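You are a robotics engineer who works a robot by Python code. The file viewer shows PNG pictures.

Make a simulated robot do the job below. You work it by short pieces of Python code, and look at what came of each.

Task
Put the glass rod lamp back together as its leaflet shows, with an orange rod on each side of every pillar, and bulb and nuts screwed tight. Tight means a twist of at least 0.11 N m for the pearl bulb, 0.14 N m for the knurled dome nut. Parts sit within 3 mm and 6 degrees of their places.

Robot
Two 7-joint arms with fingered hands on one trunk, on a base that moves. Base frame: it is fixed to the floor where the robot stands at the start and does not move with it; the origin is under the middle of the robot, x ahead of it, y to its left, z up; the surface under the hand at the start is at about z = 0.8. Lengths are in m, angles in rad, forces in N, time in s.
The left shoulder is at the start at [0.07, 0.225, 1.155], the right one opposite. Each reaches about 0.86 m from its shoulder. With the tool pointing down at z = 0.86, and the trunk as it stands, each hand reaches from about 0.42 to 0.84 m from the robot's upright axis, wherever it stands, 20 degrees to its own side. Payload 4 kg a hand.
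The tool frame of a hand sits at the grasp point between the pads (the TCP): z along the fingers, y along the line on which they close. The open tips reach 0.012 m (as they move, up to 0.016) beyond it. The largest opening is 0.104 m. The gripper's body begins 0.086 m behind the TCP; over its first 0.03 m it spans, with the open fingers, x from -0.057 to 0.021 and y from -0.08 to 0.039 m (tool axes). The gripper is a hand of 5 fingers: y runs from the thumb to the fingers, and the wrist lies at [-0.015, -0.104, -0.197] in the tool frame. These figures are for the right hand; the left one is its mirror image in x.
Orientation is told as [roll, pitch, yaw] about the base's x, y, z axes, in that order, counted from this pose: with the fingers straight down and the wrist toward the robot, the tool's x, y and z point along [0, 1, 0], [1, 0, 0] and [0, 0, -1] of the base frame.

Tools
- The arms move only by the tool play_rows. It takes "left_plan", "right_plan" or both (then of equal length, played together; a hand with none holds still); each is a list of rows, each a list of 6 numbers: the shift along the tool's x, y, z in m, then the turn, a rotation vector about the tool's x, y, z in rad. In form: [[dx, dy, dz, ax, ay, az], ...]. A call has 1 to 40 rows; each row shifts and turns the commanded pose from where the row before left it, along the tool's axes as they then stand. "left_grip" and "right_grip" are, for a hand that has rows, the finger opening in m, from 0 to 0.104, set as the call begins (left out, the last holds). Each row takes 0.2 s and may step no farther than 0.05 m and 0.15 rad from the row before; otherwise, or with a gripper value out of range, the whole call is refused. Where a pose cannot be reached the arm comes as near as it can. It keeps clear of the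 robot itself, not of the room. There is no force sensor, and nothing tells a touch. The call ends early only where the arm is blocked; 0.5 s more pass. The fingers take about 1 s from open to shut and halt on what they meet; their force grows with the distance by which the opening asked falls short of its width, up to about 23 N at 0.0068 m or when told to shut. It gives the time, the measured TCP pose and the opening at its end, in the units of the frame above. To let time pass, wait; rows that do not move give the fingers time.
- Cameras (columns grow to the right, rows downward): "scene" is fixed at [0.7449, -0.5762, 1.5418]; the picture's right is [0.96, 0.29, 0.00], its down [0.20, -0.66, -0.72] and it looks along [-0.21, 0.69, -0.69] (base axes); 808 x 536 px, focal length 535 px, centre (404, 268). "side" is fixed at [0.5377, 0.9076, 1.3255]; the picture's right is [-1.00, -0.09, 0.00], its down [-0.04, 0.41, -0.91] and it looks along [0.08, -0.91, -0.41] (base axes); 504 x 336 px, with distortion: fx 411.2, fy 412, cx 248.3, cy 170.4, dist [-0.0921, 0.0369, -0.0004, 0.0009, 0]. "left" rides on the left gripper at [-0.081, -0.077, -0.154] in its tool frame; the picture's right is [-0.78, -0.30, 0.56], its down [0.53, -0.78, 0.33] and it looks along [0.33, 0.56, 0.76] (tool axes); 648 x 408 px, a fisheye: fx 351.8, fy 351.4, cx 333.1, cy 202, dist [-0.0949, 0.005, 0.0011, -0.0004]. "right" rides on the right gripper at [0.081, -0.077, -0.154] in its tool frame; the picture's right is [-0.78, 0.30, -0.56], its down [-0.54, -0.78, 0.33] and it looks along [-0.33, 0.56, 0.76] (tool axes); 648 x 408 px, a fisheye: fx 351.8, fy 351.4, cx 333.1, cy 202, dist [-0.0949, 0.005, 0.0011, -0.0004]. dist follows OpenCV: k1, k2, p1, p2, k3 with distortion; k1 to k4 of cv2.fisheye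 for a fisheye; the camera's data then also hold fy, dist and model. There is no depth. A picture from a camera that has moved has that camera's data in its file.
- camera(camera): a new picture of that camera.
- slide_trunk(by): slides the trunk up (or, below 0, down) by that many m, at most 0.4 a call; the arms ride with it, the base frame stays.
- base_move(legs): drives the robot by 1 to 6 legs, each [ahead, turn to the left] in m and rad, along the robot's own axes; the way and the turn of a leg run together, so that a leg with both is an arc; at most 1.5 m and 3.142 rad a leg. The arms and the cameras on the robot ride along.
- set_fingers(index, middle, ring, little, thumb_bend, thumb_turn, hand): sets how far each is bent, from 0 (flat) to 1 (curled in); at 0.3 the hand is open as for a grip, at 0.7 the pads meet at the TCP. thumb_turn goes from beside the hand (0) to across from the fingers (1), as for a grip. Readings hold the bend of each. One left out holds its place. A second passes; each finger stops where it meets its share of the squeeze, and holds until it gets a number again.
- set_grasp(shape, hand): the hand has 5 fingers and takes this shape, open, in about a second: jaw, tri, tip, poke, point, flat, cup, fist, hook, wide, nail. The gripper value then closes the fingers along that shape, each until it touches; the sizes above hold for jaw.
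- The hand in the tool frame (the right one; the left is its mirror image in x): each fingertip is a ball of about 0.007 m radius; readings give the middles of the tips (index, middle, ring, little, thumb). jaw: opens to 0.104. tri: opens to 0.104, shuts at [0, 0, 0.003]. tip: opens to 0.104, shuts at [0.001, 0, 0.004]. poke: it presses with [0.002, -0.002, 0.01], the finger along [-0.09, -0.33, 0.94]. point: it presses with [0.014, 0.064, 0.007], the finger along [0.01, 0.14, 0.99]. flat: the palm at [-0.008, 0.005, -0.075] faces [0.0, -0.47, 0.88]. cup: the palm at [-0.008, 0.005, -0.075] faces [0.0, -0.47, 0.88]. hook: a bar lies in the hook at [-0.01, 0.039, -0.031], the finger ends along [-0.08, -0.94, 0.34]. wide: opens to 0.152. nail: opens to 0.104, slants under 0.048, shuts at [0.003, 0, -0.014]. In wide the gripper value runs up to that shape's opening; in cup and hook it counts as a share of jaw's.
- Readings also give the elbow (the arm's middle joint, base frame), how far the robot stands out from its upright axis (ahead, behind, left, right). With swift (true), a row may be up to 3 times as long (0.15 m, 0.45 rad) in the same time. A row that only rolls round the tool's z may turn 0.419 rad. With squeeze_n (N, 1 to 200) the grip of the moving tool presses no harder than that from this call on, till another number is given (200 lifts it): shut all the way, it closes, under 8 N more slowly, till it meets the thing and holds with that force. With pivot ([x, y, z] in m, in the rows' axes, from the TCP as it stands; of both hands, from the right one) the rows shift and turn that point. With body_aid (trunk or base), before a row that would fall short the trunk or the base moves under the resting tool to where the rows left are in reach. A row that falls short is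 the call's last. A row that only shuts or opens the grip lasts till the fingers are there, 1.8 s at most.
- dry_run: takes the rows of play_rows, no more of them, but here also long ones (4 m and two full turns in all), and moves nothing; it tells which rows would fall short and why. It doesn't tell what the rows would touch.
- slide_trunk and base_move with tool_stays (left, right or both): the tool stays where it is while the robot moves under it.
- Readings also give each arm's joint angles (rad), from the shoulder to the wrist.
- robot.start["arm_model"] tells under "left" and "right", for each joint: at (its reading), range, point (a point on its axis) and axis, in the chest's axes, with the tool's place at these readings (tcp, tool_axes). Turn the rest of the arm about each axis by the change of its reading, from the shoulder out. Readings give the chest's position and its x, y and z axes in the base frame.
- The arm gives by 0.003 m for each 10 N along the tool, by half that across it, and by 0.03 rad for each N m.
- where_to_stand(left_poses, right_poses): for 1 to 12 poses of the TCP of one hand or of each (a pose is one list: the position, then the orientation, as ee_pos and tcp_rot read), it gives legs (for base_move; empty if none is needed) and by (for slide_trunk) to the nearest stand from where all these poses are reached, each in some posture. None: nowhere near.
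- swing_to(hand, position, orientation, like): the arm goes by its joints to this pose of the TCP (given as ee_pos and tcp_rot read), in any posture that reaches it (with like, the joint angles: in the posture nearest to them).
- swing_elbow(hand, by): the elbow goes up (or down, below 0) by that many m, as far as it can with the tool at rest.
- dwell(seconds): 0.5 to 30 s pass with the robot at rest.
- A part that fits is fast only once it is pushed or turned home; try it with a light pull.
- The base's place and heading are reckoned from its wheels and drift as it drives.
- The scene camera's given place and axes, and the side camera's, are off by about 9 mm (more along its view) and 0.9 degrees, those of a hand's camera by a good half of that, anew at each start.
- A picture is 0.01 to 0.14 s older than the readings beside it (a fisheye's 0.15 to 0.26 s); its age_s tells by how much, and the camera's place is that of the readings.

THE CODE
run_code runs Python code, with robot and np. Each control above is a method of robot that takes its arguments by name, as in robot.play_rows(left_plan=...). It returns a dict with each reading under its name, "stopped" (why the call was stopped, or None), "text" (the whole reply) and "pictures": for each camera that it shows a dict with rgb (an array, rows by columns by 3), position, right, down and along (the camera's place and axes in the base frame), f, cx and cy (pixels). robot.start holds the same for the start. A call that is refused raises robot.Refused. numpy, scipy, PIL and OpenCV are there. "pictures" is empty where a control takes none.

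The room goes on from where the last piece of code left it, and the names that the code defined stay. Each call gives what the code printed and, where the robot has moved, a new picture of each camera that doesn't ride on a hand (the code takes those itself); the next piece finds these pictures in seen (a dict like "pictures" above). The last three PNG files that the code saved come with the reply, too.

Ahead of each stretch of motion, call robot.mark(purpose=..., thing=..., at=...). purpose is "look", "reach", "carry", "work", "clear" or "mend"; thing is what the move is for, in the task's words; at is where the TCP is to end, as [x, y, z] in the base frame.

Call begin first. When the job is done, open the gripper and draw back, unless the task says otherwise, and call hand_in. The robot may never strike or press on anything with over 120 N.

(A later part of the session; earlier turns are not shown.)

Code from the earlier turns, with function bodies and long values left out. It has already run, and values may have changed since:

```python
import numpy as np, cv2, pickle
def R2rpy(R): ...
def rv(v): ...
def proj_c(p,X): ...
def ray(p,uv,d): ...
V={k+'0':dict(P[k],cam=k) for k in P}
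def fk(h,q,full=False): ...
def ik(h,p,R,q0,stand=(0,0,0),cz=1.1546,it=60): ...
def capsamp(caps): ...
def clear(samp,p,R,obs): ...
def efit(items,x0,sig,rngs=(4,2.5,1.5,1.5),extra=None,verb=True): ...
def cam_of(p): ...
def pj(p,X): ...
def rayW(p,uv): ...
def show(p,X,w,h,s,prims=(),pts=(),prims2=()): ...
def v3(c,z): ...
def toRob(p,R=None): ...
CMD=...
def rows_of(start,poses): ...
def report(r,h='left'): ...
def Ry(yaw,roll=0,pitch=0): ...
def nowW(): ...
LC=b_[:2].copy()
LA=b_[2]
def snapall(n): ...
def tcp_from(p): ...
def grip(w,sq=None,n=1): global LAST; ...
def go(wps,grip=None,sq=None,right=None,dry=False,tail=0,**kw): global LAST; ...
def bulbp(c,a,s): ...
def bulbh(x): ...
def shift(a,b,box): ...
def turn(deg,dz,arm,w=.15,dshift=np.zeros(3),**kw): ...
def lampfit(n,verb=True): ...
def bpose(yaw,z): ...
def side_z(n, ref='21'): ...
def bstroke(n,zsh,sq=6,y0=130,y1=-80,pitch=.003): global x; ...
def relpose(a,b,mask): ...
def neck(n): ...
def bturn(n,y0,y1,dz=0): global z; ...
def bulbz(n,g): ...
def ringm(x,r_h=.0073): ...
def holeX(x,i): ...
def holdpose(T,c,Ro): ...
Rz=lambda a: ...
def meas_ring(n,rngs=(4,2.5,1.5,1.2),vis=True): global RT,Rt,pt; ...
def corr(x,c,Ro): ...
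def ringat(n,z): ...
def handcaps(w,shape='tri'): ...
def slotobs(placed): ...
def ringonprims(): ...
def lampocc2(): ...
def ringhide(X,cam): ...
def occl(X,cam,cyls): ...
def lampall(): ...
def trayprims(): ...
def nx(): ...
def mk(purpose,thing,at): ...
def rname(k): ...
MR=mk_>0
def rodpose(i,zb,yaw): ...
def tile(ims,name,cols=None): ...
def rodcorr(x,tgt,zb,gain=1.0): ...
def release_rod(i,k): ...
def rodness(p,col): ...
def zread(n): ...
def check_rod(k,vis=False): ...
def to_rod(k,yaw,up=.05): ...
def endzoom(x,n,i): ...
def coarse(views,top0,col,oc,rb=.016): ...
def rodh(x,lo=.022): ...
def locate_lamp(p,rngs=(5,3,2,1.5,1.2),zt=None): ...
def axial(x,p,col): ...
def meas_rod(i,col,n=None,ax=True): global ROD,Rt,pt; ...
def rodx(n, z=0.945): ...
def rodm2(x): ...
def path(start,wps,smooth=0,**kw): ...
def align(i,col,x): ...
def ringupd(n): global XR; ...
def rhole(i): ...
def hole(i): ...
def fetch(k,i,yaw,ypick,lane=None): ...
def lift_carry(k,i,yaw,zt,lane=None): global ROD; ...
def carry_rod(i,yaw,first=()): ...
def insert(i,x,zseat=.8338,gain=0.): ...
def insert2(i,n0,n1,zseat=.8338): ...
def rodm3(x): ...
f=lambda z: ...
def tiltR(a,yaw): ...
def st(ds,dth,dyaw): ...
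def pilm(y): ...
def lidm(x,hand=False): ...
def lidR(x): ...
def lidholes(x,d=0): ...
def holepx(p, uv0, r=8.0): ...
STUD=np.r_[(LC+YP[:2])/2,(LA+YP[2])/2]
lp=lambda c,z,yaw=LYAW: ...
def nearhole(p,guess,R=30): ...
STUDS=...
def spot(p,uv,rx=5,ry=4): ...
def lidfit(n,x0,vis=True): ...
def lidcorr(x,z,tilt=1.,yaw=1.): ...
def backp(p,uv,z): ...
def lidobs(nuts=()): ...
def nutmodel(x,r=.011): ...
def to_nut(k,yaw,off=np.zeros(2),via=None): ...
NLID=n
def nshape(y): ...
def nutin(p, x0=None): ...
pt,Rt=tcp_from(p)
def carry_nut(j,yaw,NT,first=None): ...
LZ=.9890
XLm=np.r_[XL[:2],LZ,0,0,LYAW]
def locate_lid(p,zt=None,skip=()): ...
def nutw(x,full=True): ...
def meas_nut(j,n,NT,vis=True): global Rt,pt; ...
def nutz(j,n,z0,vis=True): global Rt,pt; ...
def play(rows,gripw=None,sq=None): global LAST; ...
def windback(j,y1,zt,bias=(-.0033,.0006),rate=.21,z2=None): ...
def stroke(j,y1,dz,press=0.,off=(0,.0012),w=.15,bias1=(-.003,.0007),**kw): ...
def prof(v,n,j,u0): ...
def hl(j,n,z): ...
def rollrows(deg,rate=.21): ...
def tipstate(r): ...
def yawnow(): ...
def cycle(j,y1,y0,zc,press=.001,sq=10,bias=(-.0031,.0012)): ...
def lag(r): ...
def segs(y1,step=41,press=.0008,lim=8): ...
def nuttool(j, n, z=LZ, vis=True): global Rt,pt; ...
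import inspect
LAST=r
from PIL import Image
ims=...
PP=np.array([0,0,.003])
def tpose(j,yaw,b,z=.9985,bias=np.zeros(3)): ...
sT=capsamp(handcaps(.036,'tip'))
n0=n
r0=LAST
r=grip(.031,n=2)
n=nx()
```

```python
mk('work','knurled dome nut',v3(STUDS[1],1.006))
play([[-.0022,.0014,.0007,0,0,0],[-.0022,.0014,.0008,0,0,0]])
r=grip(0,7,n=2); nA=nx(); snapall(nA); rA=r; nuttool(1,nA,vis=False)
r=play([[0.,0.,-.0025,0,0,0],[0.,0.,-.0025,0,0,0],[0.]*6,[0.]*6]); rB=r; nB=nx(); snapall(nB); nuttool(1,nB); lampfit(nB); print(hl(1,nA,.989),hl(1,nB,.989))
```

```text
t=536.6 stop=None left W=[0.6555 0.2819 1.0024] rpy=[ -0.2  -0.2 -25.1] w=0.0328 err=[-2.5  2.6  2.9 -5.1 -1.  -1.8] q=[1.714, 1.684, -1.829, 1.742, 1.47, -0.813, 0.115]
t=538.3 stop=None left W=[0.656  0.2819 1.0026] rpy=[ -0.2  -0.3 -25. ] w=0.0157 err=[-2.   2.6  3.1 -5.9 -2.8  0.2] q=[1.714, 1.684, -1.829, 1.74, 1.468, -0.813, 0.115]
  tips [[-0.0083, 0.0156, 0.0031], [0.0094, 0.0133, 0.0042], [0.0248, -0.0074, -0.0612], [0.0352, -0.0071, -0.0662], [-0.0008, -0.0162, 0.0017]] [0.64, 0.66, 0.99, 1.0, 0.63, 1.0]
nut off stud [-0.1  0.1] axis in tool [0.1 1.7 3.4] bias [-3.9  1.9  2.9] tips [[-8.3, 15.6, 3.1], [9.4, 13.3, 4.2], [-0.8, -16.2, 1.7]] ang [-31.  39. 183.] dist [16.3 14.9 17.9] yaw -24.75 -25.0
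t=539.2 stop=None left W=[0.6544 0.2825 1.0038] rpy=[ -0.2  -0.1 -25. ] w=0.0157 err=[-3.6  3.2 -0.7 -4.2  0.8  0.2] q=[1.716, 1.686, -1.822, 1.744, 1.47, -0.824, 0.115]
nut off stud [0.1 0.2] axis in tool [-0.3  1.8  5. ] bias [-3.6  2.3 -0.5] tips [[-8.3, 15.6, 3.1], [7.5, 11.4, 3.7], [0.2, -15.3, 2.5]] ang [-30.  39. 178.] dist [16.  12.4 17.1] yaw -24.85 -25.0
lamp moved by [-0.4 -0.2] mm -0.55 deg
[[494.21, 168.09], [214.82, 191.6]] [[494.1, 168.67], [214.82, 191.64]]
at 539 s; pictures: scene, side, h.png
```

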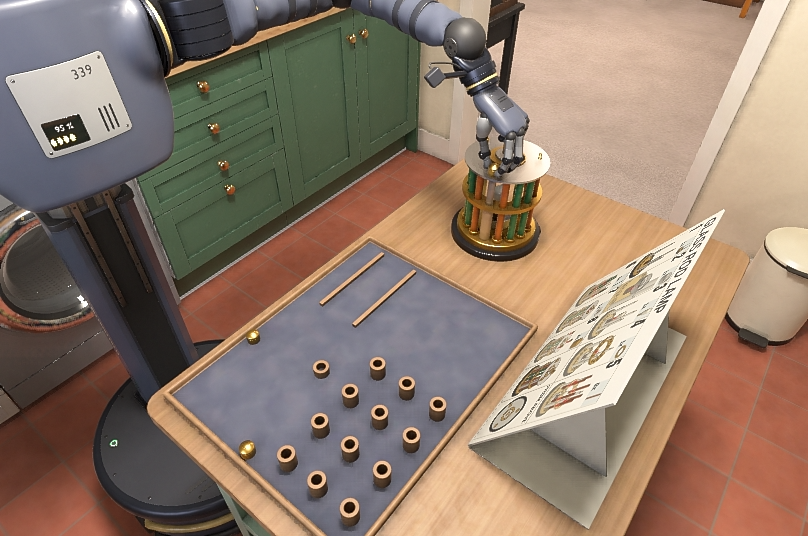

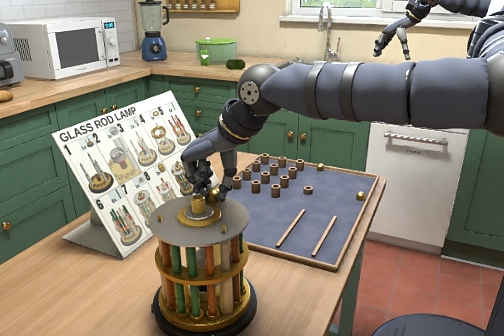

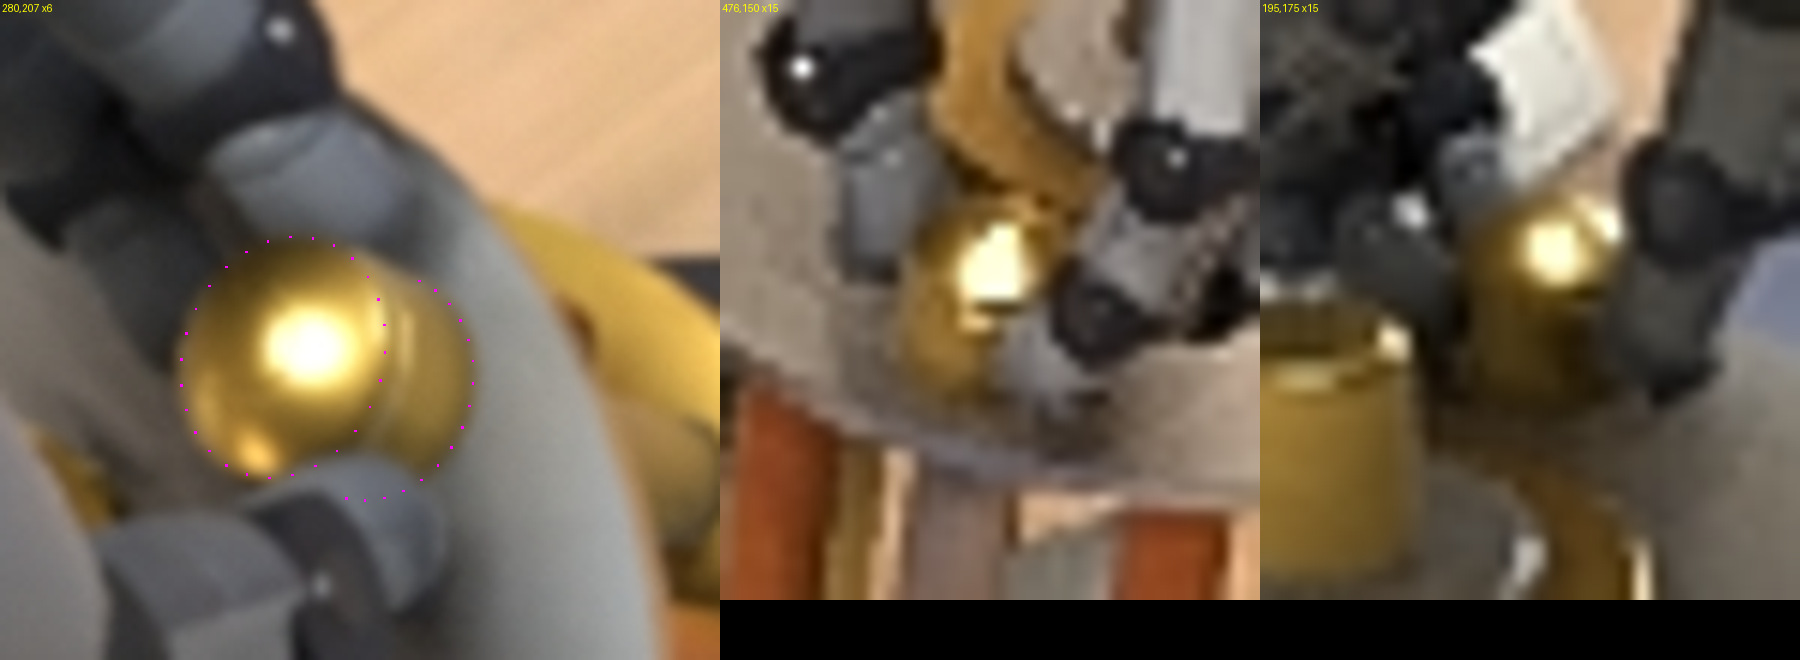

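```python
r=grip(.031,n=2); nC=nx(); snapall(nC); nuttool(1,nC,vis=False); lampfit(nC)
def regi(na,nb,vis=False):
    # change of the hand's pose between two hand pictures (tool axes), from tracked points on the table and the lid
    pa,pb=V['left'+na],V['left'+nb]; ga,gb=[cv2.cvtColor(p['rgb'],cv2.COLOR_RGB2GRAY) for p in (pa,pb)]
    m=(MRm*255).astype(np.uint8)
    q=cv2.goodFeaturesToTrack(ga,400,.01,7,mask=m); q2,st_,er=cv2.calcOpticalFlowPyrLK(ga,gb,q,None,winSize=(15,15),maxLevel=2,criteria=(3,50,.001))
    return q[:,0],q2[:,0]
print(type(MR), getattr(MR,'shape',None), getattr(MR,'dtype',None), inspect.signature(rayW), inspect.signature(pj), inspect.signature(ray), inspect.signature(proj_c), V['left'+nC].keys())
tile([Image.fromarray(cv2.resize(V['left'+k]['rgb'][200:330,280:400],None,fx=5,fy=5,interpolation=cv2.INTER_CUBIC)) for k in (nA,nB,nC)],'h.png')
```

```text
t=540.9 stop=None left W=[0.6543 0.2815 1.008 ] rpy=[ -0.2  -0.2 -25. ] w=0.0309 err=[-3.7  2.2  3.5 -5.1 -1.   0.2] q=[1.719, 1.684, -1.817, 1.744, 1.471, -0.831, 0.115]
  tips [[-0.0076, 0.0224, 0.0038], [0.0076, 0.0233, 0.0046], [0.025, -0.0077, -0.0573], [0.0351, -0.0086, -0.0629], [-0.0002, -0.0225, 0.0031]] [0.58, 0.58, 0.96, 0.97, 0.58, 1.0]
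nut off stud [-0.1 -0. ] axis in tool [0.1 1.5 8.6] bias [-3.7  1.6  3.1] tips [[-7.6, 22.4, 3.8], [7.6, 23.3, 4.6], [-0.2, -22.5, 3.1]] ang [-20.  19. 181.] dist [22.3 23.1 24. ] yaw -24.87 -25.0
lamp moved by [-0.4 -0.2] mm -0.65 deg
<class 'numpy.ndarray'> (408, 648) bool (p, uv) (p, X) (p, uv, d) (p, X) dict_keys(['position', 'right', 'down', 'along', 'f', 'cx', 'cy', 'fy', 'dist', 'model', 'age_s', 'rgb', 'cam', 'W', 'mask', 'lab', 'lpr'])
at 541 s; pictures: scene, side, h.png
```

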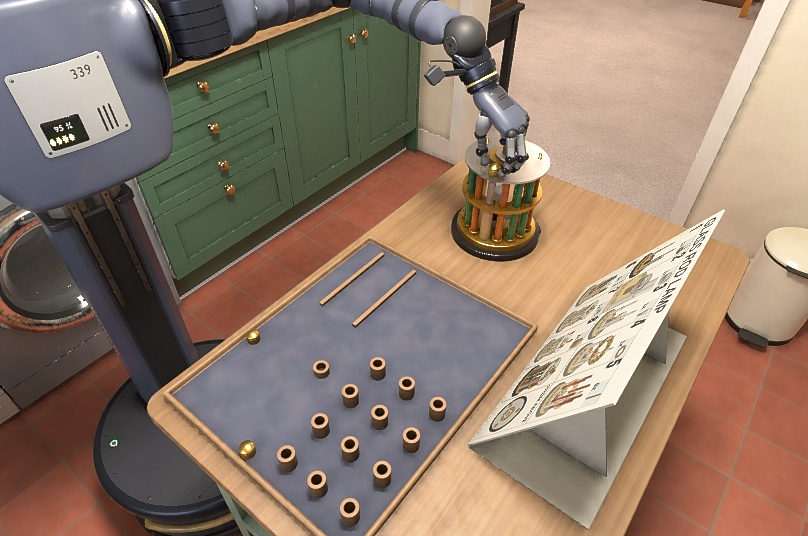

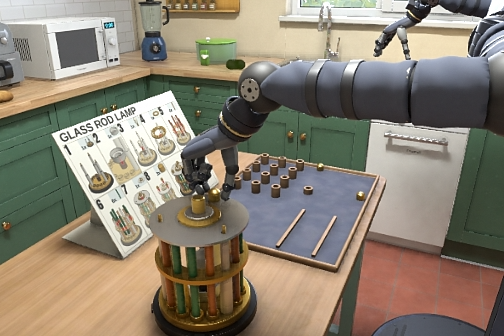

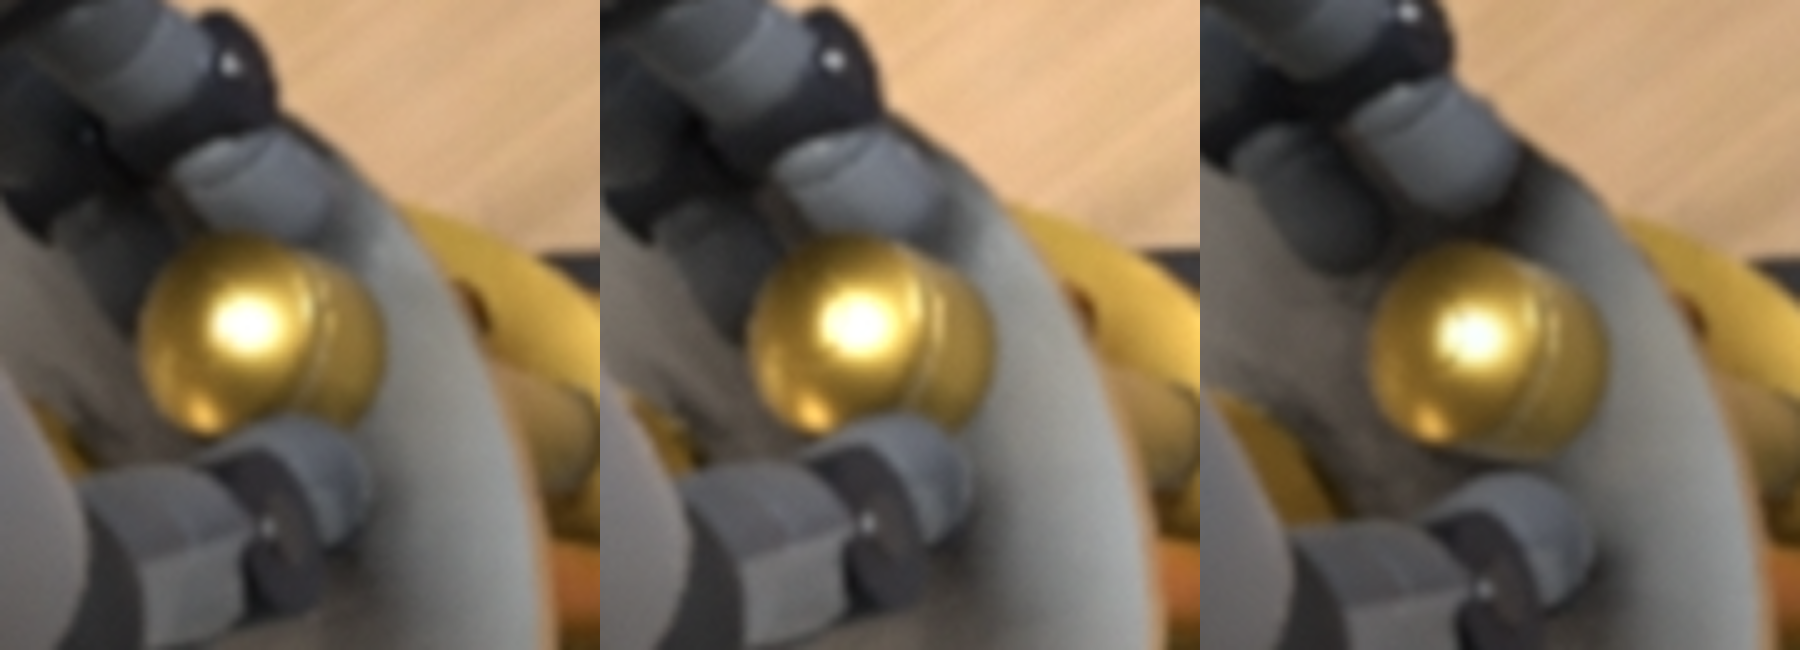

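```python
AM=robot.start['arm_model']['left']; print(AM)
def jacT(q):
    # joint axes and points in the tool frame
    J=AM['joints'] if 'joints' in AM else None
    return J
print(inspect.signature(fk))
```

```text
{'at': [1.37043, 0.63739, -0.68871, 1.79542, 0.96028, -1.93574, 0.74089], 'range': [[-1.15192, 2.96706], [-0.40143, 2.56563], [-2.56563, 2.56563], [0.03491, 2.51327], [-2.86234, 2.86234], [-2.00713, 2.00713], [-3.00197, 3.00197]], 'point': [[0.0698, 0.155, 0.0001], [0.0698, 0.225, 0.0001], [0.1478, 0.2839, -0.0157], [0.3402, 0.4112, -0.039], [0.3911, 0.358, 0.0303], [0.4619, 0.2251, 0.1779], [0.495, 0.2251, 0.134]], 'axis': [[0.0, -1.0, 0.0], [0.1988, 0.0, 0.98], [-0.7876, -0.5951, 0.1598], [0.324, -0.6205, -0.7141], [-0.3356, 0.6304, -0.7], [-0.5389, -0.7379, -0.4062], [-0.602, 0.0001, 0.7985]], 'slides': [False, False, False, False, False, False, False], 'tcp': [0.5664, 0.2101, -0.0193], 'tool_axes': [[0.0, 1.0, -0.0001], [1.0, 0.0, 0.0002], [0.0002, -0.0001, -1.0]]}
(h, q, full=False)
at 541 s; pictures: none, as the robot has not moved
```

```python
def jacT(q):
    pts=[np.array(a) for a in AM['point']]; axs=[np.array(a)/np.linalg.norm(a) for a in AM['axis']]; tp=np.array(AM['tcp']); TR=np.array(AM['tool_axes']).T
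    for i in range(7):
        R=rv(axs[i]*(q[i]-AM['at'][i])); c=pts[i].copy()
        for k in range(i+1,7): pts[k]=c+R@(pts[k]-c); axs[k]=R@axs[k]
        tp=c+R@(tp-c); TR=R@TR
    return np.array([np.r_[TR.T@np.cross(axs[i],tp-pts[i]),TR.T@axs[i]] for i in range(7)]).T
qq=LAST['left_joint angles']; print(np.round(jacT(qq),3))
print('MR mean',MR.mean(),MR[300,100],MR[50,600])
print(rayW(V['left'+nC],np.array([300.,200.])))
```

```text
[[-0.006  0.365  0.026 -0.434 -0.185 -0.025 -0.035]
 [ 0.235 -0.306  0.229 -0.016 -0.015  0.195  0.012]
 [-0.397  0.045 -0.43  -0.011 -0.006 -0.105 -0.009]
 [-1.    -0.    -0.996 -0.022  0.085 -0.993  0.   ]
 [-0.022 -0.145  0.09  -0.099 -0.992 -0.092 -0.602]
 [ 0.003 -0.989 -0.013  0.995 -0.097  0.069 -0.799]]
MR mean 0.2826873033163883 True False
(array([0.5513, 0.2381, 1.1571]), array([ 0.7026,  0.1152, -0.7022]))
at 541 s; pictures: none, as the robot has not moved
```

```python
pc,Rc_=nowW(); print(pc,yawnow())
def tplan(j,y0,y1,b,zh=1.028):
    wp=[(pc+[0,0,.012],Rc_)]+[tpose(j,(yawnow()+y0)/2,b/2,zh),tpose(j,y0,b,zh),tpose(j,y0,b)]+[tpose(j,y,b) for y in np.linspace(y0,y1,5)[1:]]
    wr=[toRob(*q) for q in wp]; rows=rows_of(CMD['left'],wr); return robot.dry_run(left_plan=rows)['text']
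for b,y0,y1 in ((50,15,-50),(50,-10,-65),(40,15,-50),(60,0,-60)): print(b,y0,y1,tplan(1,y0,y1,b)[:700],'\n')
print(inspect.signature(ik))
```

```text
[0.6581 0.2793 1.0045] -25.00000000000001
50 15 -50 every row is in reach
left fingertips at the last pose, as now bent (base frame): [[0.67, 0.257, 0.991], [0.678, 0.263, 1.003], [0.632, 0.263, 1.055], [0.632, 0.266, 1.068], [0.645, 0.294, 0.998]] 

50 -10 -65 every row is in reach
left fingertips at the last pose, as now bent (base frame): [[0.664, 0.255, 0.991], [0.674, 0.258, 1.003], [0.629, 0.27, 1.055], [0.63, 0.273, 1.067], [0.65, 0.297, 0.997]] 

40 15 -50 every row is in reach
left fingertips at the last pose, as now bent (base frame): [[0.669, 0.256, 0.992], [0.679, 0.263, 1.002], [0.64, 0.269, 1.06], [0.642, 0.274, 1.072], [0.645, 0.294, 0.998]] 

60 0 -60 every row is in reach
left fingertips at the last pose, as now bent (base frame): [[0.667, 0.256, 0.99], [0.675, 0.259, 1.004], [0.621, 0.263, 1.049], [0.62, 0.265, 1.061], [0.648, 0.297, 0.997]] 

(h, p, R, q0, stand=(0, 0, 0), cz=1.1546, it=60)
at 541 s; pictures: scene, side
```

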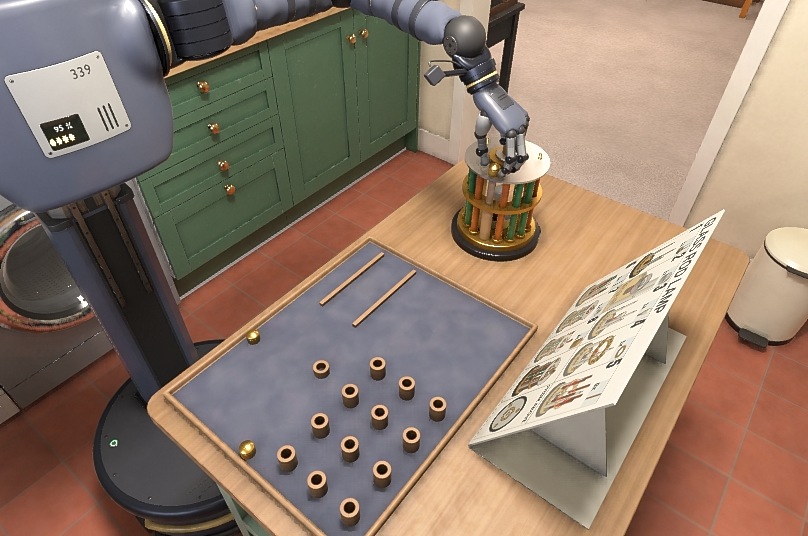

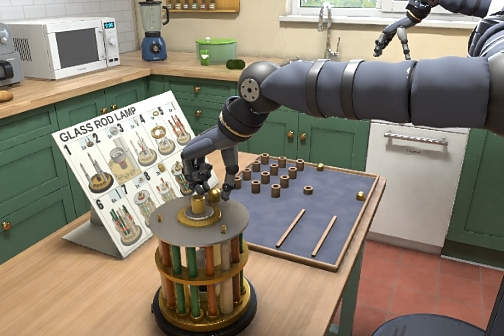

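```python
BL=np.array([-.0036,.0017,.003])
pe,Re=tpose(1,5,45,.9990,BL); mk('reach','knurled dome nut',pe)
ph,Rh=tpose(1,5,45,1.029,BL)
go([(pc+[0,0,.009],Ry(-22,4),.012),(v3((pc+ph)/2,ph[2]-.002),Ry(-10,22)),(ph,Rh)],v=.03,w=.14)
r=robot.set_grasp(shape='tip',hand='left'); LAST=r; report(r); print(r['left_fingertips'],r['left_bend'])
n=nx(); snapall(n); Image.fromarray(V['left'+n]['rgb']).resize((1296,816)).save('l.png')
```

```text
t=543.0 stop=None left W=[0.6561 0.2796 1.0302] rpy=[45.  -0.1  4.9] w=0.0309 err=[-3.5  3.   2.   0.6 -2.  -1.4] q=[1.623, 1.271, -1.806, 1.88, 0.618, -1.74, 0.887]
t=543.9 stop=None left W=[0.6563 0.2798 1.0303] rpy=[45.  -0.1  4.8] w=0.1 err=[-3.3  3.2  2.1  0.6 -2.  -3.4] q=[1.623, 1.272, -1.806, 1.88, 0.618, -1.738, 0.885]
[[-0.0016, 0.0542, 0.0043], [0.0093, -0.0033, -0.043], [0.0251, -0.0071, -0.0555], [0.0359, -0.0084, -0.0622], [-0.0002, -0.0583, 0.0018]] [0.33, 0.91, 0.95, 0.97, 0.3, 0.97]
at 544 s; pictures: scene, side, l.png
```

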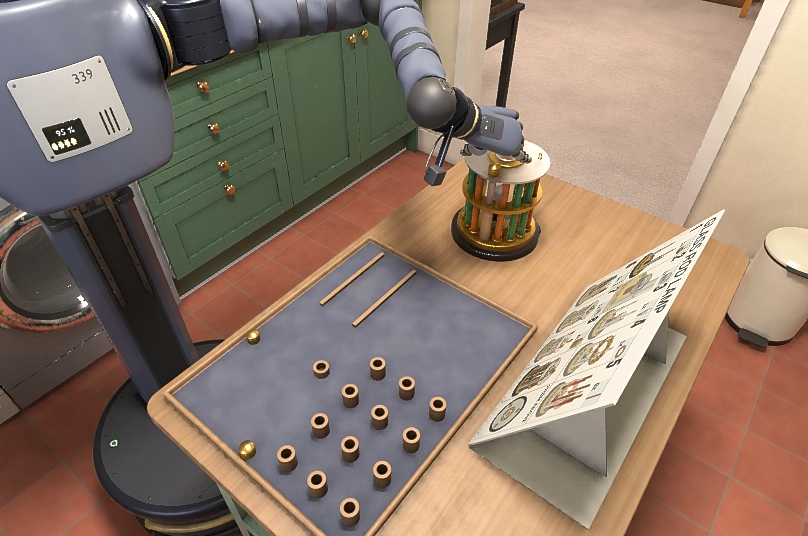

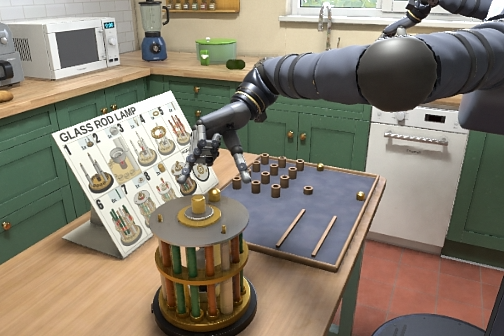

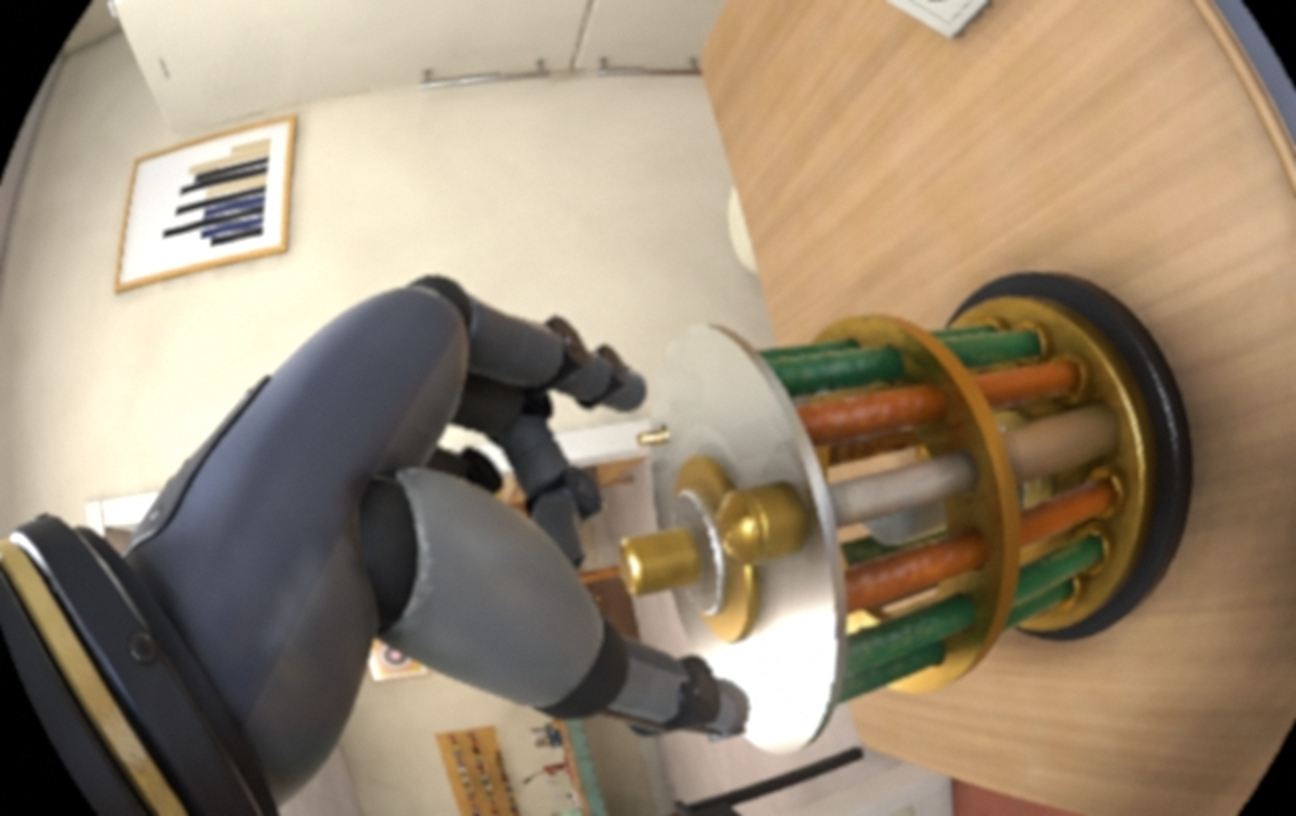

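```python
ys=np.array([lampfit(k,False) for k in (nA,nB,nC,n)]); y=ys.mean(0); print(np.round(1000*(ys[:,:2]-LC),2),np.round(np.degrees(ys[:,2]-LA),2)); print('ref',lampfit(NLID))
yr=lampfit(NLID,False); dxy=y[:2]-yr[:2]; da_=y[2]-yr[2]; print(dxy,np.degrees(da_))
STUDS0=STUDS.copy(); XLm0=XLm.copy(); Rr=rv([0,0,da_])[:2,:2]
STUDS[:,:2]=(STUDS0[:,:2]-LC)@Rr.T+LC+dxy; XLm[:2]+=dxy; XLm[5]+=da_; print(STUDS,XLm,STUD); LREF=y.copy()
def nutt(j,n,vis=True,sc=7):
    global pt,Rt
    p=V['left'+n]; p['mask']=MR; dx=locate_lid(p,zread(n)+.0003,skip=(j,)); pt,Rt=tcp_from(p); q=dict(p,mask=None); s_=STUDS[j][:2]
    md=lambda x:nutw(np.r_[s_+x[:2],LZ+x[2],0,0])
    x,sd=efit([(q,lambda x:(*cam_of(q),md(x)),None)],np.zeros(3),[.001,.001,.001],(4,3,2,1.5,1.2),verb=False)
    T=np.array(LAST['left_fingertips'])[[0,4]]; TW=T@Rt.T+pt-v3(s_+x[:2],LZ+x[2]); hx=np.cross(Rt[:,1],[0,0,-1.]); hx/=np.linalg.norm(hx); hy=np.cross([0,0,-1.],hx)
    L=np.c_[TW@hx,TW@hy,TW[:,2]]; pp=pt+Rt@PP-v3(s_+x[:2],LZ+x[2])
    print('cam',np.round(1000*dx[:6],1),'nut off',np.round(1000*x,1),'bias',np.round(1000*(pt-nowW()[0]),1),'| pinch point from nut (across,along,up)',np.round(1000*np.r_[pp@hx,pp@hy,pp[2]],1),'tips',np.round(1000*L,1).tolist(),'tool',np.round(1000*T,1).tolist())
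    if vis:
        uv=pj(p,v3(s_,LZ+.01)[None])[0]
        tile([show(q,(uv[0]-6,uv[1]),110,110,sc,md(x)),show(V['scene'+n],v3(s_,LZ+.008),36,48,15),show(V['side'+n],v3(s_,LZ+.008),36,48,15)],'h.png')
    return pp
pp=nutt(1,n); show(V['left'+n],v3(LC,LZ),300,290,3.5,V['left'+n]['lpr']).save('l.png')
```

```text
[[-0.41 -0.26]
 [-0.4  -0.25]
 [-0.43 -0.25]
 [-0.34 -0.37]] [-0.62 -0.55 -0.65 -0.46]
lamp moved by [0.1 0.3] mm 0.03 deg
ref [ 0.6701  0.3431 -1.7905]
[-0.0005 -0.0006] -0.598775765178702
[[0.6227 0.3861 1.001 ]
 [0.6547 0.28   1.001 ]
 [0.7306 0.3607 1.001 ]] [0.6693 0.3419 0.989  0.     0.     2.3865] [ 0.6699  0.3429 -1.7918]
cam [-1.3  0.3 -0.4 -1.2 -1.3  0.3] nut off [0.4 0.5 1. ] bias [-3.8  1.1  2.1] | pinch point from nut (across,along,up) [-0.7  0.6 38.1] tips [[-0.9, 54.8, 36.4], [-1.7, -57.7, 38.6]] tool [[-1.6, 54.2, 4.3], [-0.2, -58.3, 1.8]]
at 544 s; pictures: h.png, l.png
```

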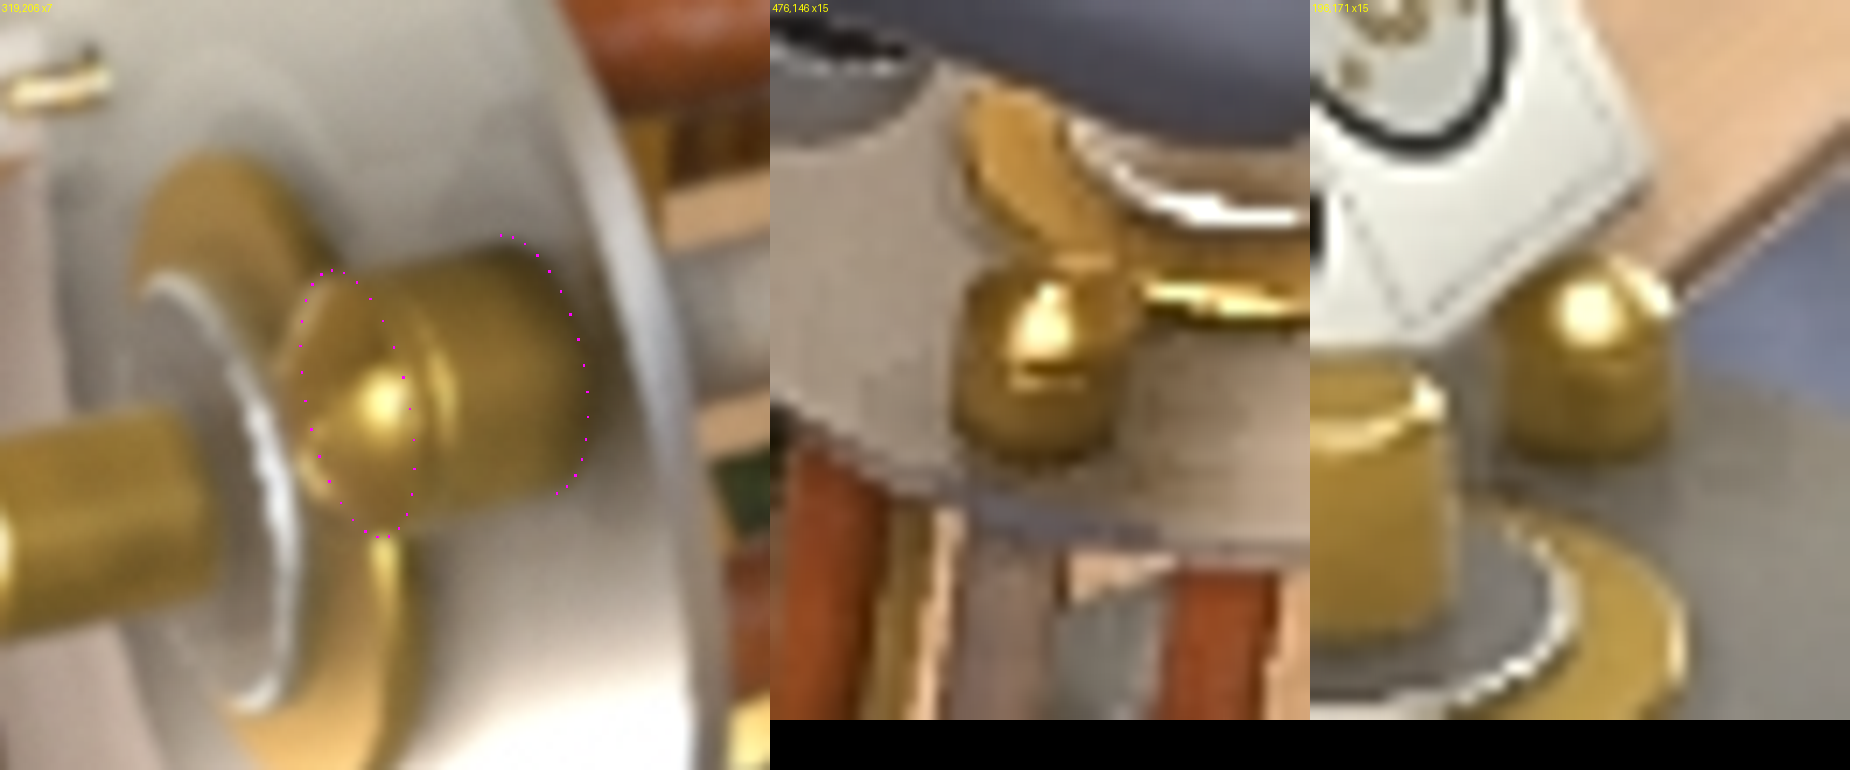

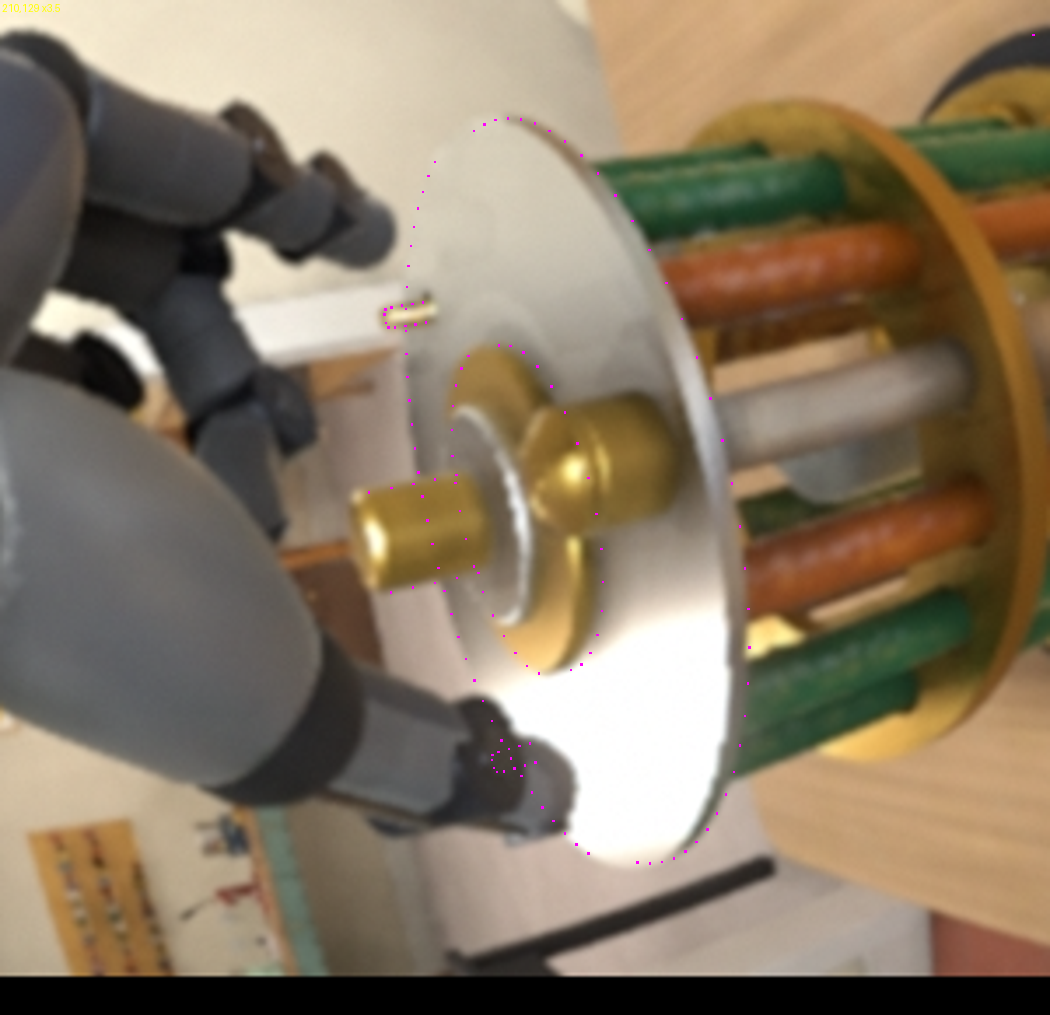

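```python
BL=np.array([-.0037,.0013,.0022]); pe,Re=tpose(1,5,45,.9987,BL)
go([(pe+[0,0,.010],Re,.01),(pe,Re,.005)],grip=.032,v=.01,tail=2); n=nx(); snapall(n); pp=nutt(1,n); print(LAST['left_bend'])
```

```text
t=545.8 stop=None left W=[0.6558 0.2789 1.0004] rpy=[45.  -0.1  4.8] w=0.0276 err=[-2.7  2.4  1.7  0.6 -2.  -3.4] q=[1.559, 1.258, -1.824, 1.864, 0.588, -1.7, 0.946]
cam [-0.3  1.  -0.2 -0.9 -1.3  0.1] nut off [-0.9  0.7  0.7] bias [-3.9  1.6  1.1] | pinch point from nut (across,along,up) [-0.5  0.6  7.8] tips [[-0.6, 16.8, 6.6], [-1.3, -17.6, 9.1]] tool [[-1.0, 16.2, 3.9], [0.4, -18.2, 1.5]]
[0.63, 0.96, 0.98, 0.99, 0.59, 1.0]
at 546 s; pictures: scene, side, h.png
```

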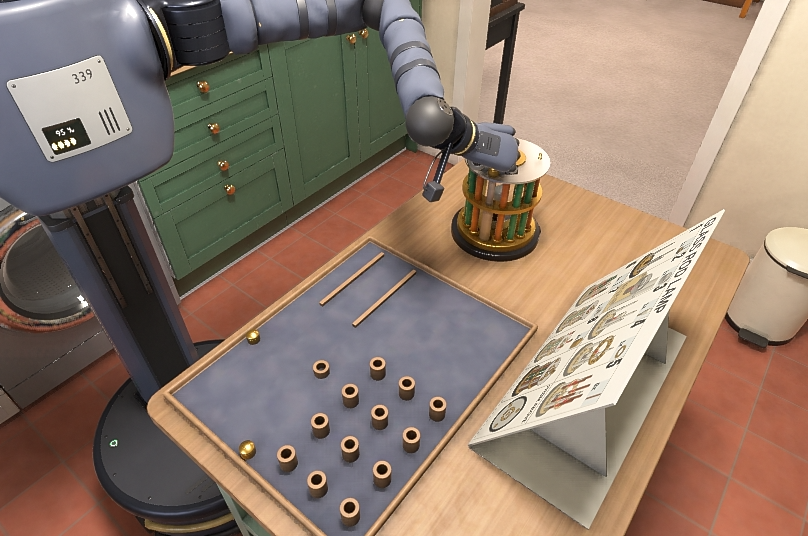

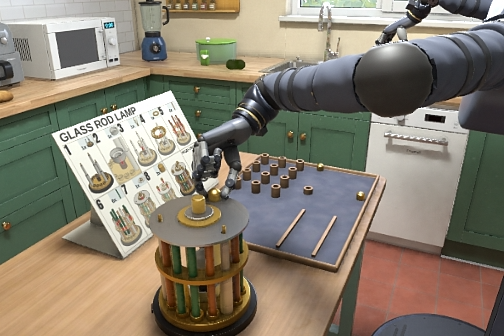

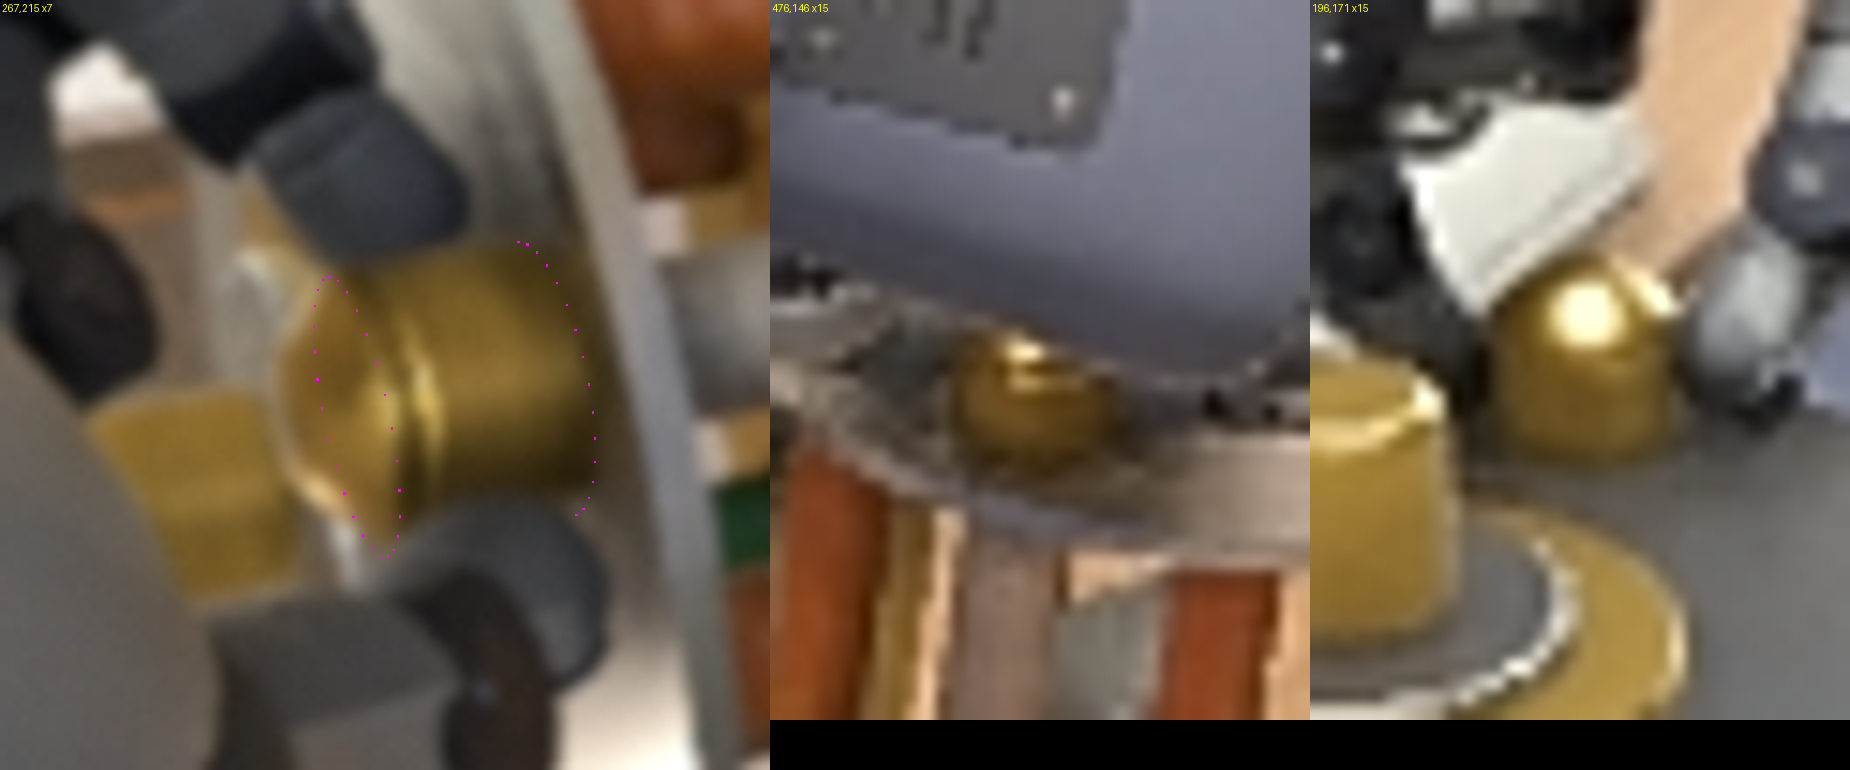

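```python
mk('work','knurled dome nut',v3(STUDS[1],1.0))
r=grip(0,200,n=2); n=nx(); snapall(n); pp=nutt(1,n); lampfit(n); HIST=[n]
```

```text
t=546.7 stop=None left W=[0.6558 0.2791 1.0003] rpy=[45.  -0.1  4.8] w=0.0234 err=[-2.7  2.6  1.6  0.6 -2.  -3.4] q=[1.559, 1.258, -1.824, 1.864, 0.588, -1.7, 0.946]
  tips [[-0.0013, 0.0152, 0.0031], [0.0079, -0.0028, -0.0574], [0.0245, -0.0048, -0.0645], [0.0367, -0.0049, -0.0696], [-0.0001, -0.0173, 0.002]] [0.64, 1.0, 1.0, 1.0, 0.61, 1.0]
cam [-0.3  0.7 -0.2 -1.  -1.3  0.1] nut off [-0.5  0.5  1.1] bias [-4.   1.5  0.9] | pinch point from nut (across,along,up) [-0.3  0.2  7.3] tips [[-1.2, 15.4, 6.4], [-1.1, -17.1, 7.9]] tool [[-1.3, 15.2, 3.1], [-0.1, -17.3, 2.0]]
lamp moved by [-0.3 -0.4] mm -0.58 deg
at 547 s; pictures: scene, side, h.png
```

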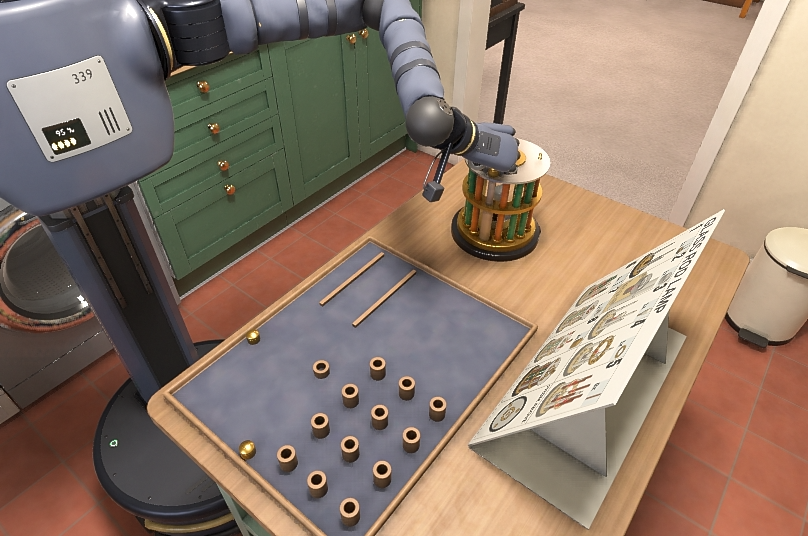

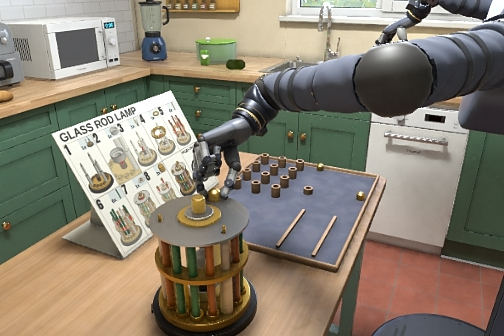

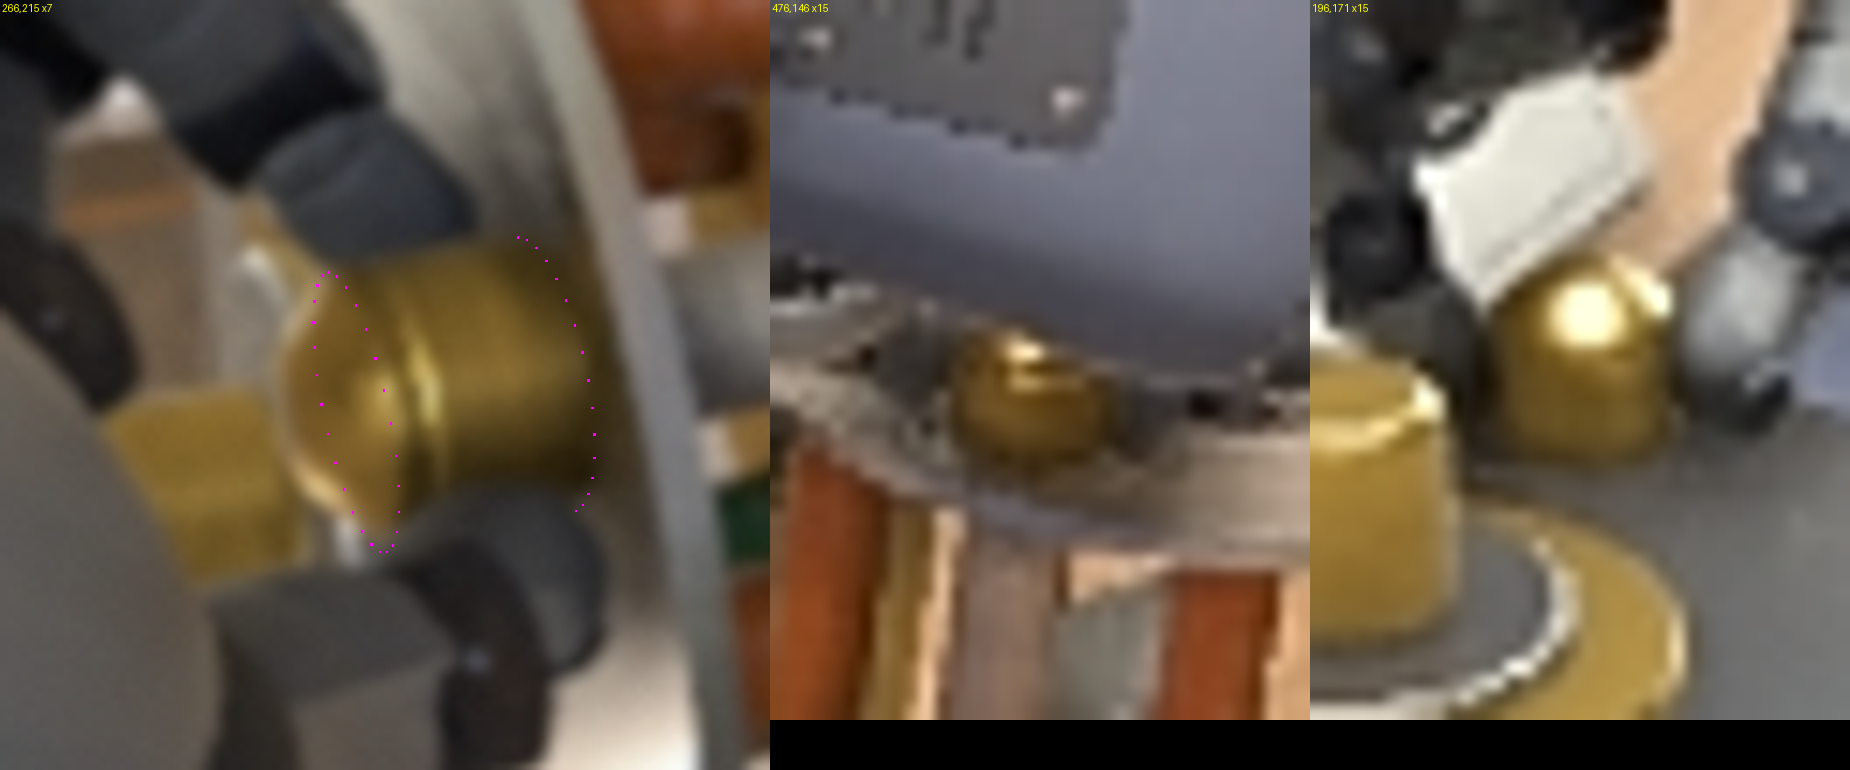

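```python
TY=[5.]
def tturn(j,y1,b,dc=np.zeros(3),w=.07,tail=1):
    pc,Rc_=nowW(); c=pc+Rc_@PP; m=max(2,int(np.ceil(abs(y1-TY[0])/6))); wp=[]
    for k in range(1,m+1):
        R=Ry(TY[0]+(y1-TY[0])*k/m,b); wp.append((c+np.array(dc)*k/m-R@PP,R))
    r=go(wp,w=w,tail=tail); TY[0]=y1; return r
r=tturn(1,-10,45); n=nx(); snapall(n); pp=nutt(1,n); lampfit(n); HIST.append(n); print(r['left_bend'])
```

```text
t=548.1 stop=None left W=[0.6551 0.2785 1.001 ] rpy=[45.2 -0.1 -9.8] w=0.023 err=[-2.9  2.   2.3  3.2 -1.6  3.4] q=[1.553, 1.384, -1.829, 1.995, 0.482, -1.511, 0.803]
cam [-0.6  0.2 -0.6 -1.5  0.1  0.1] nut off [0.5 0.4 0.7] bias [-3.8  1.1  1.3] | pinch point from nut (across,along,up) [-0.7 -0.5  8.1] tips [[-1.6, 14.7, 7.2], [-2.7, -16.6, 7.6]] tool [[-1.3, 15.2, 3.1], [-1.7, -16.1, 1.9]]
lamp moved by [-0.3 -0.4] mm -0.51 deg
[0.64, 1.0, 1.0, 1.0, 0.61, 1.0]
at 548 s; pictures: scene, side, h.png
```

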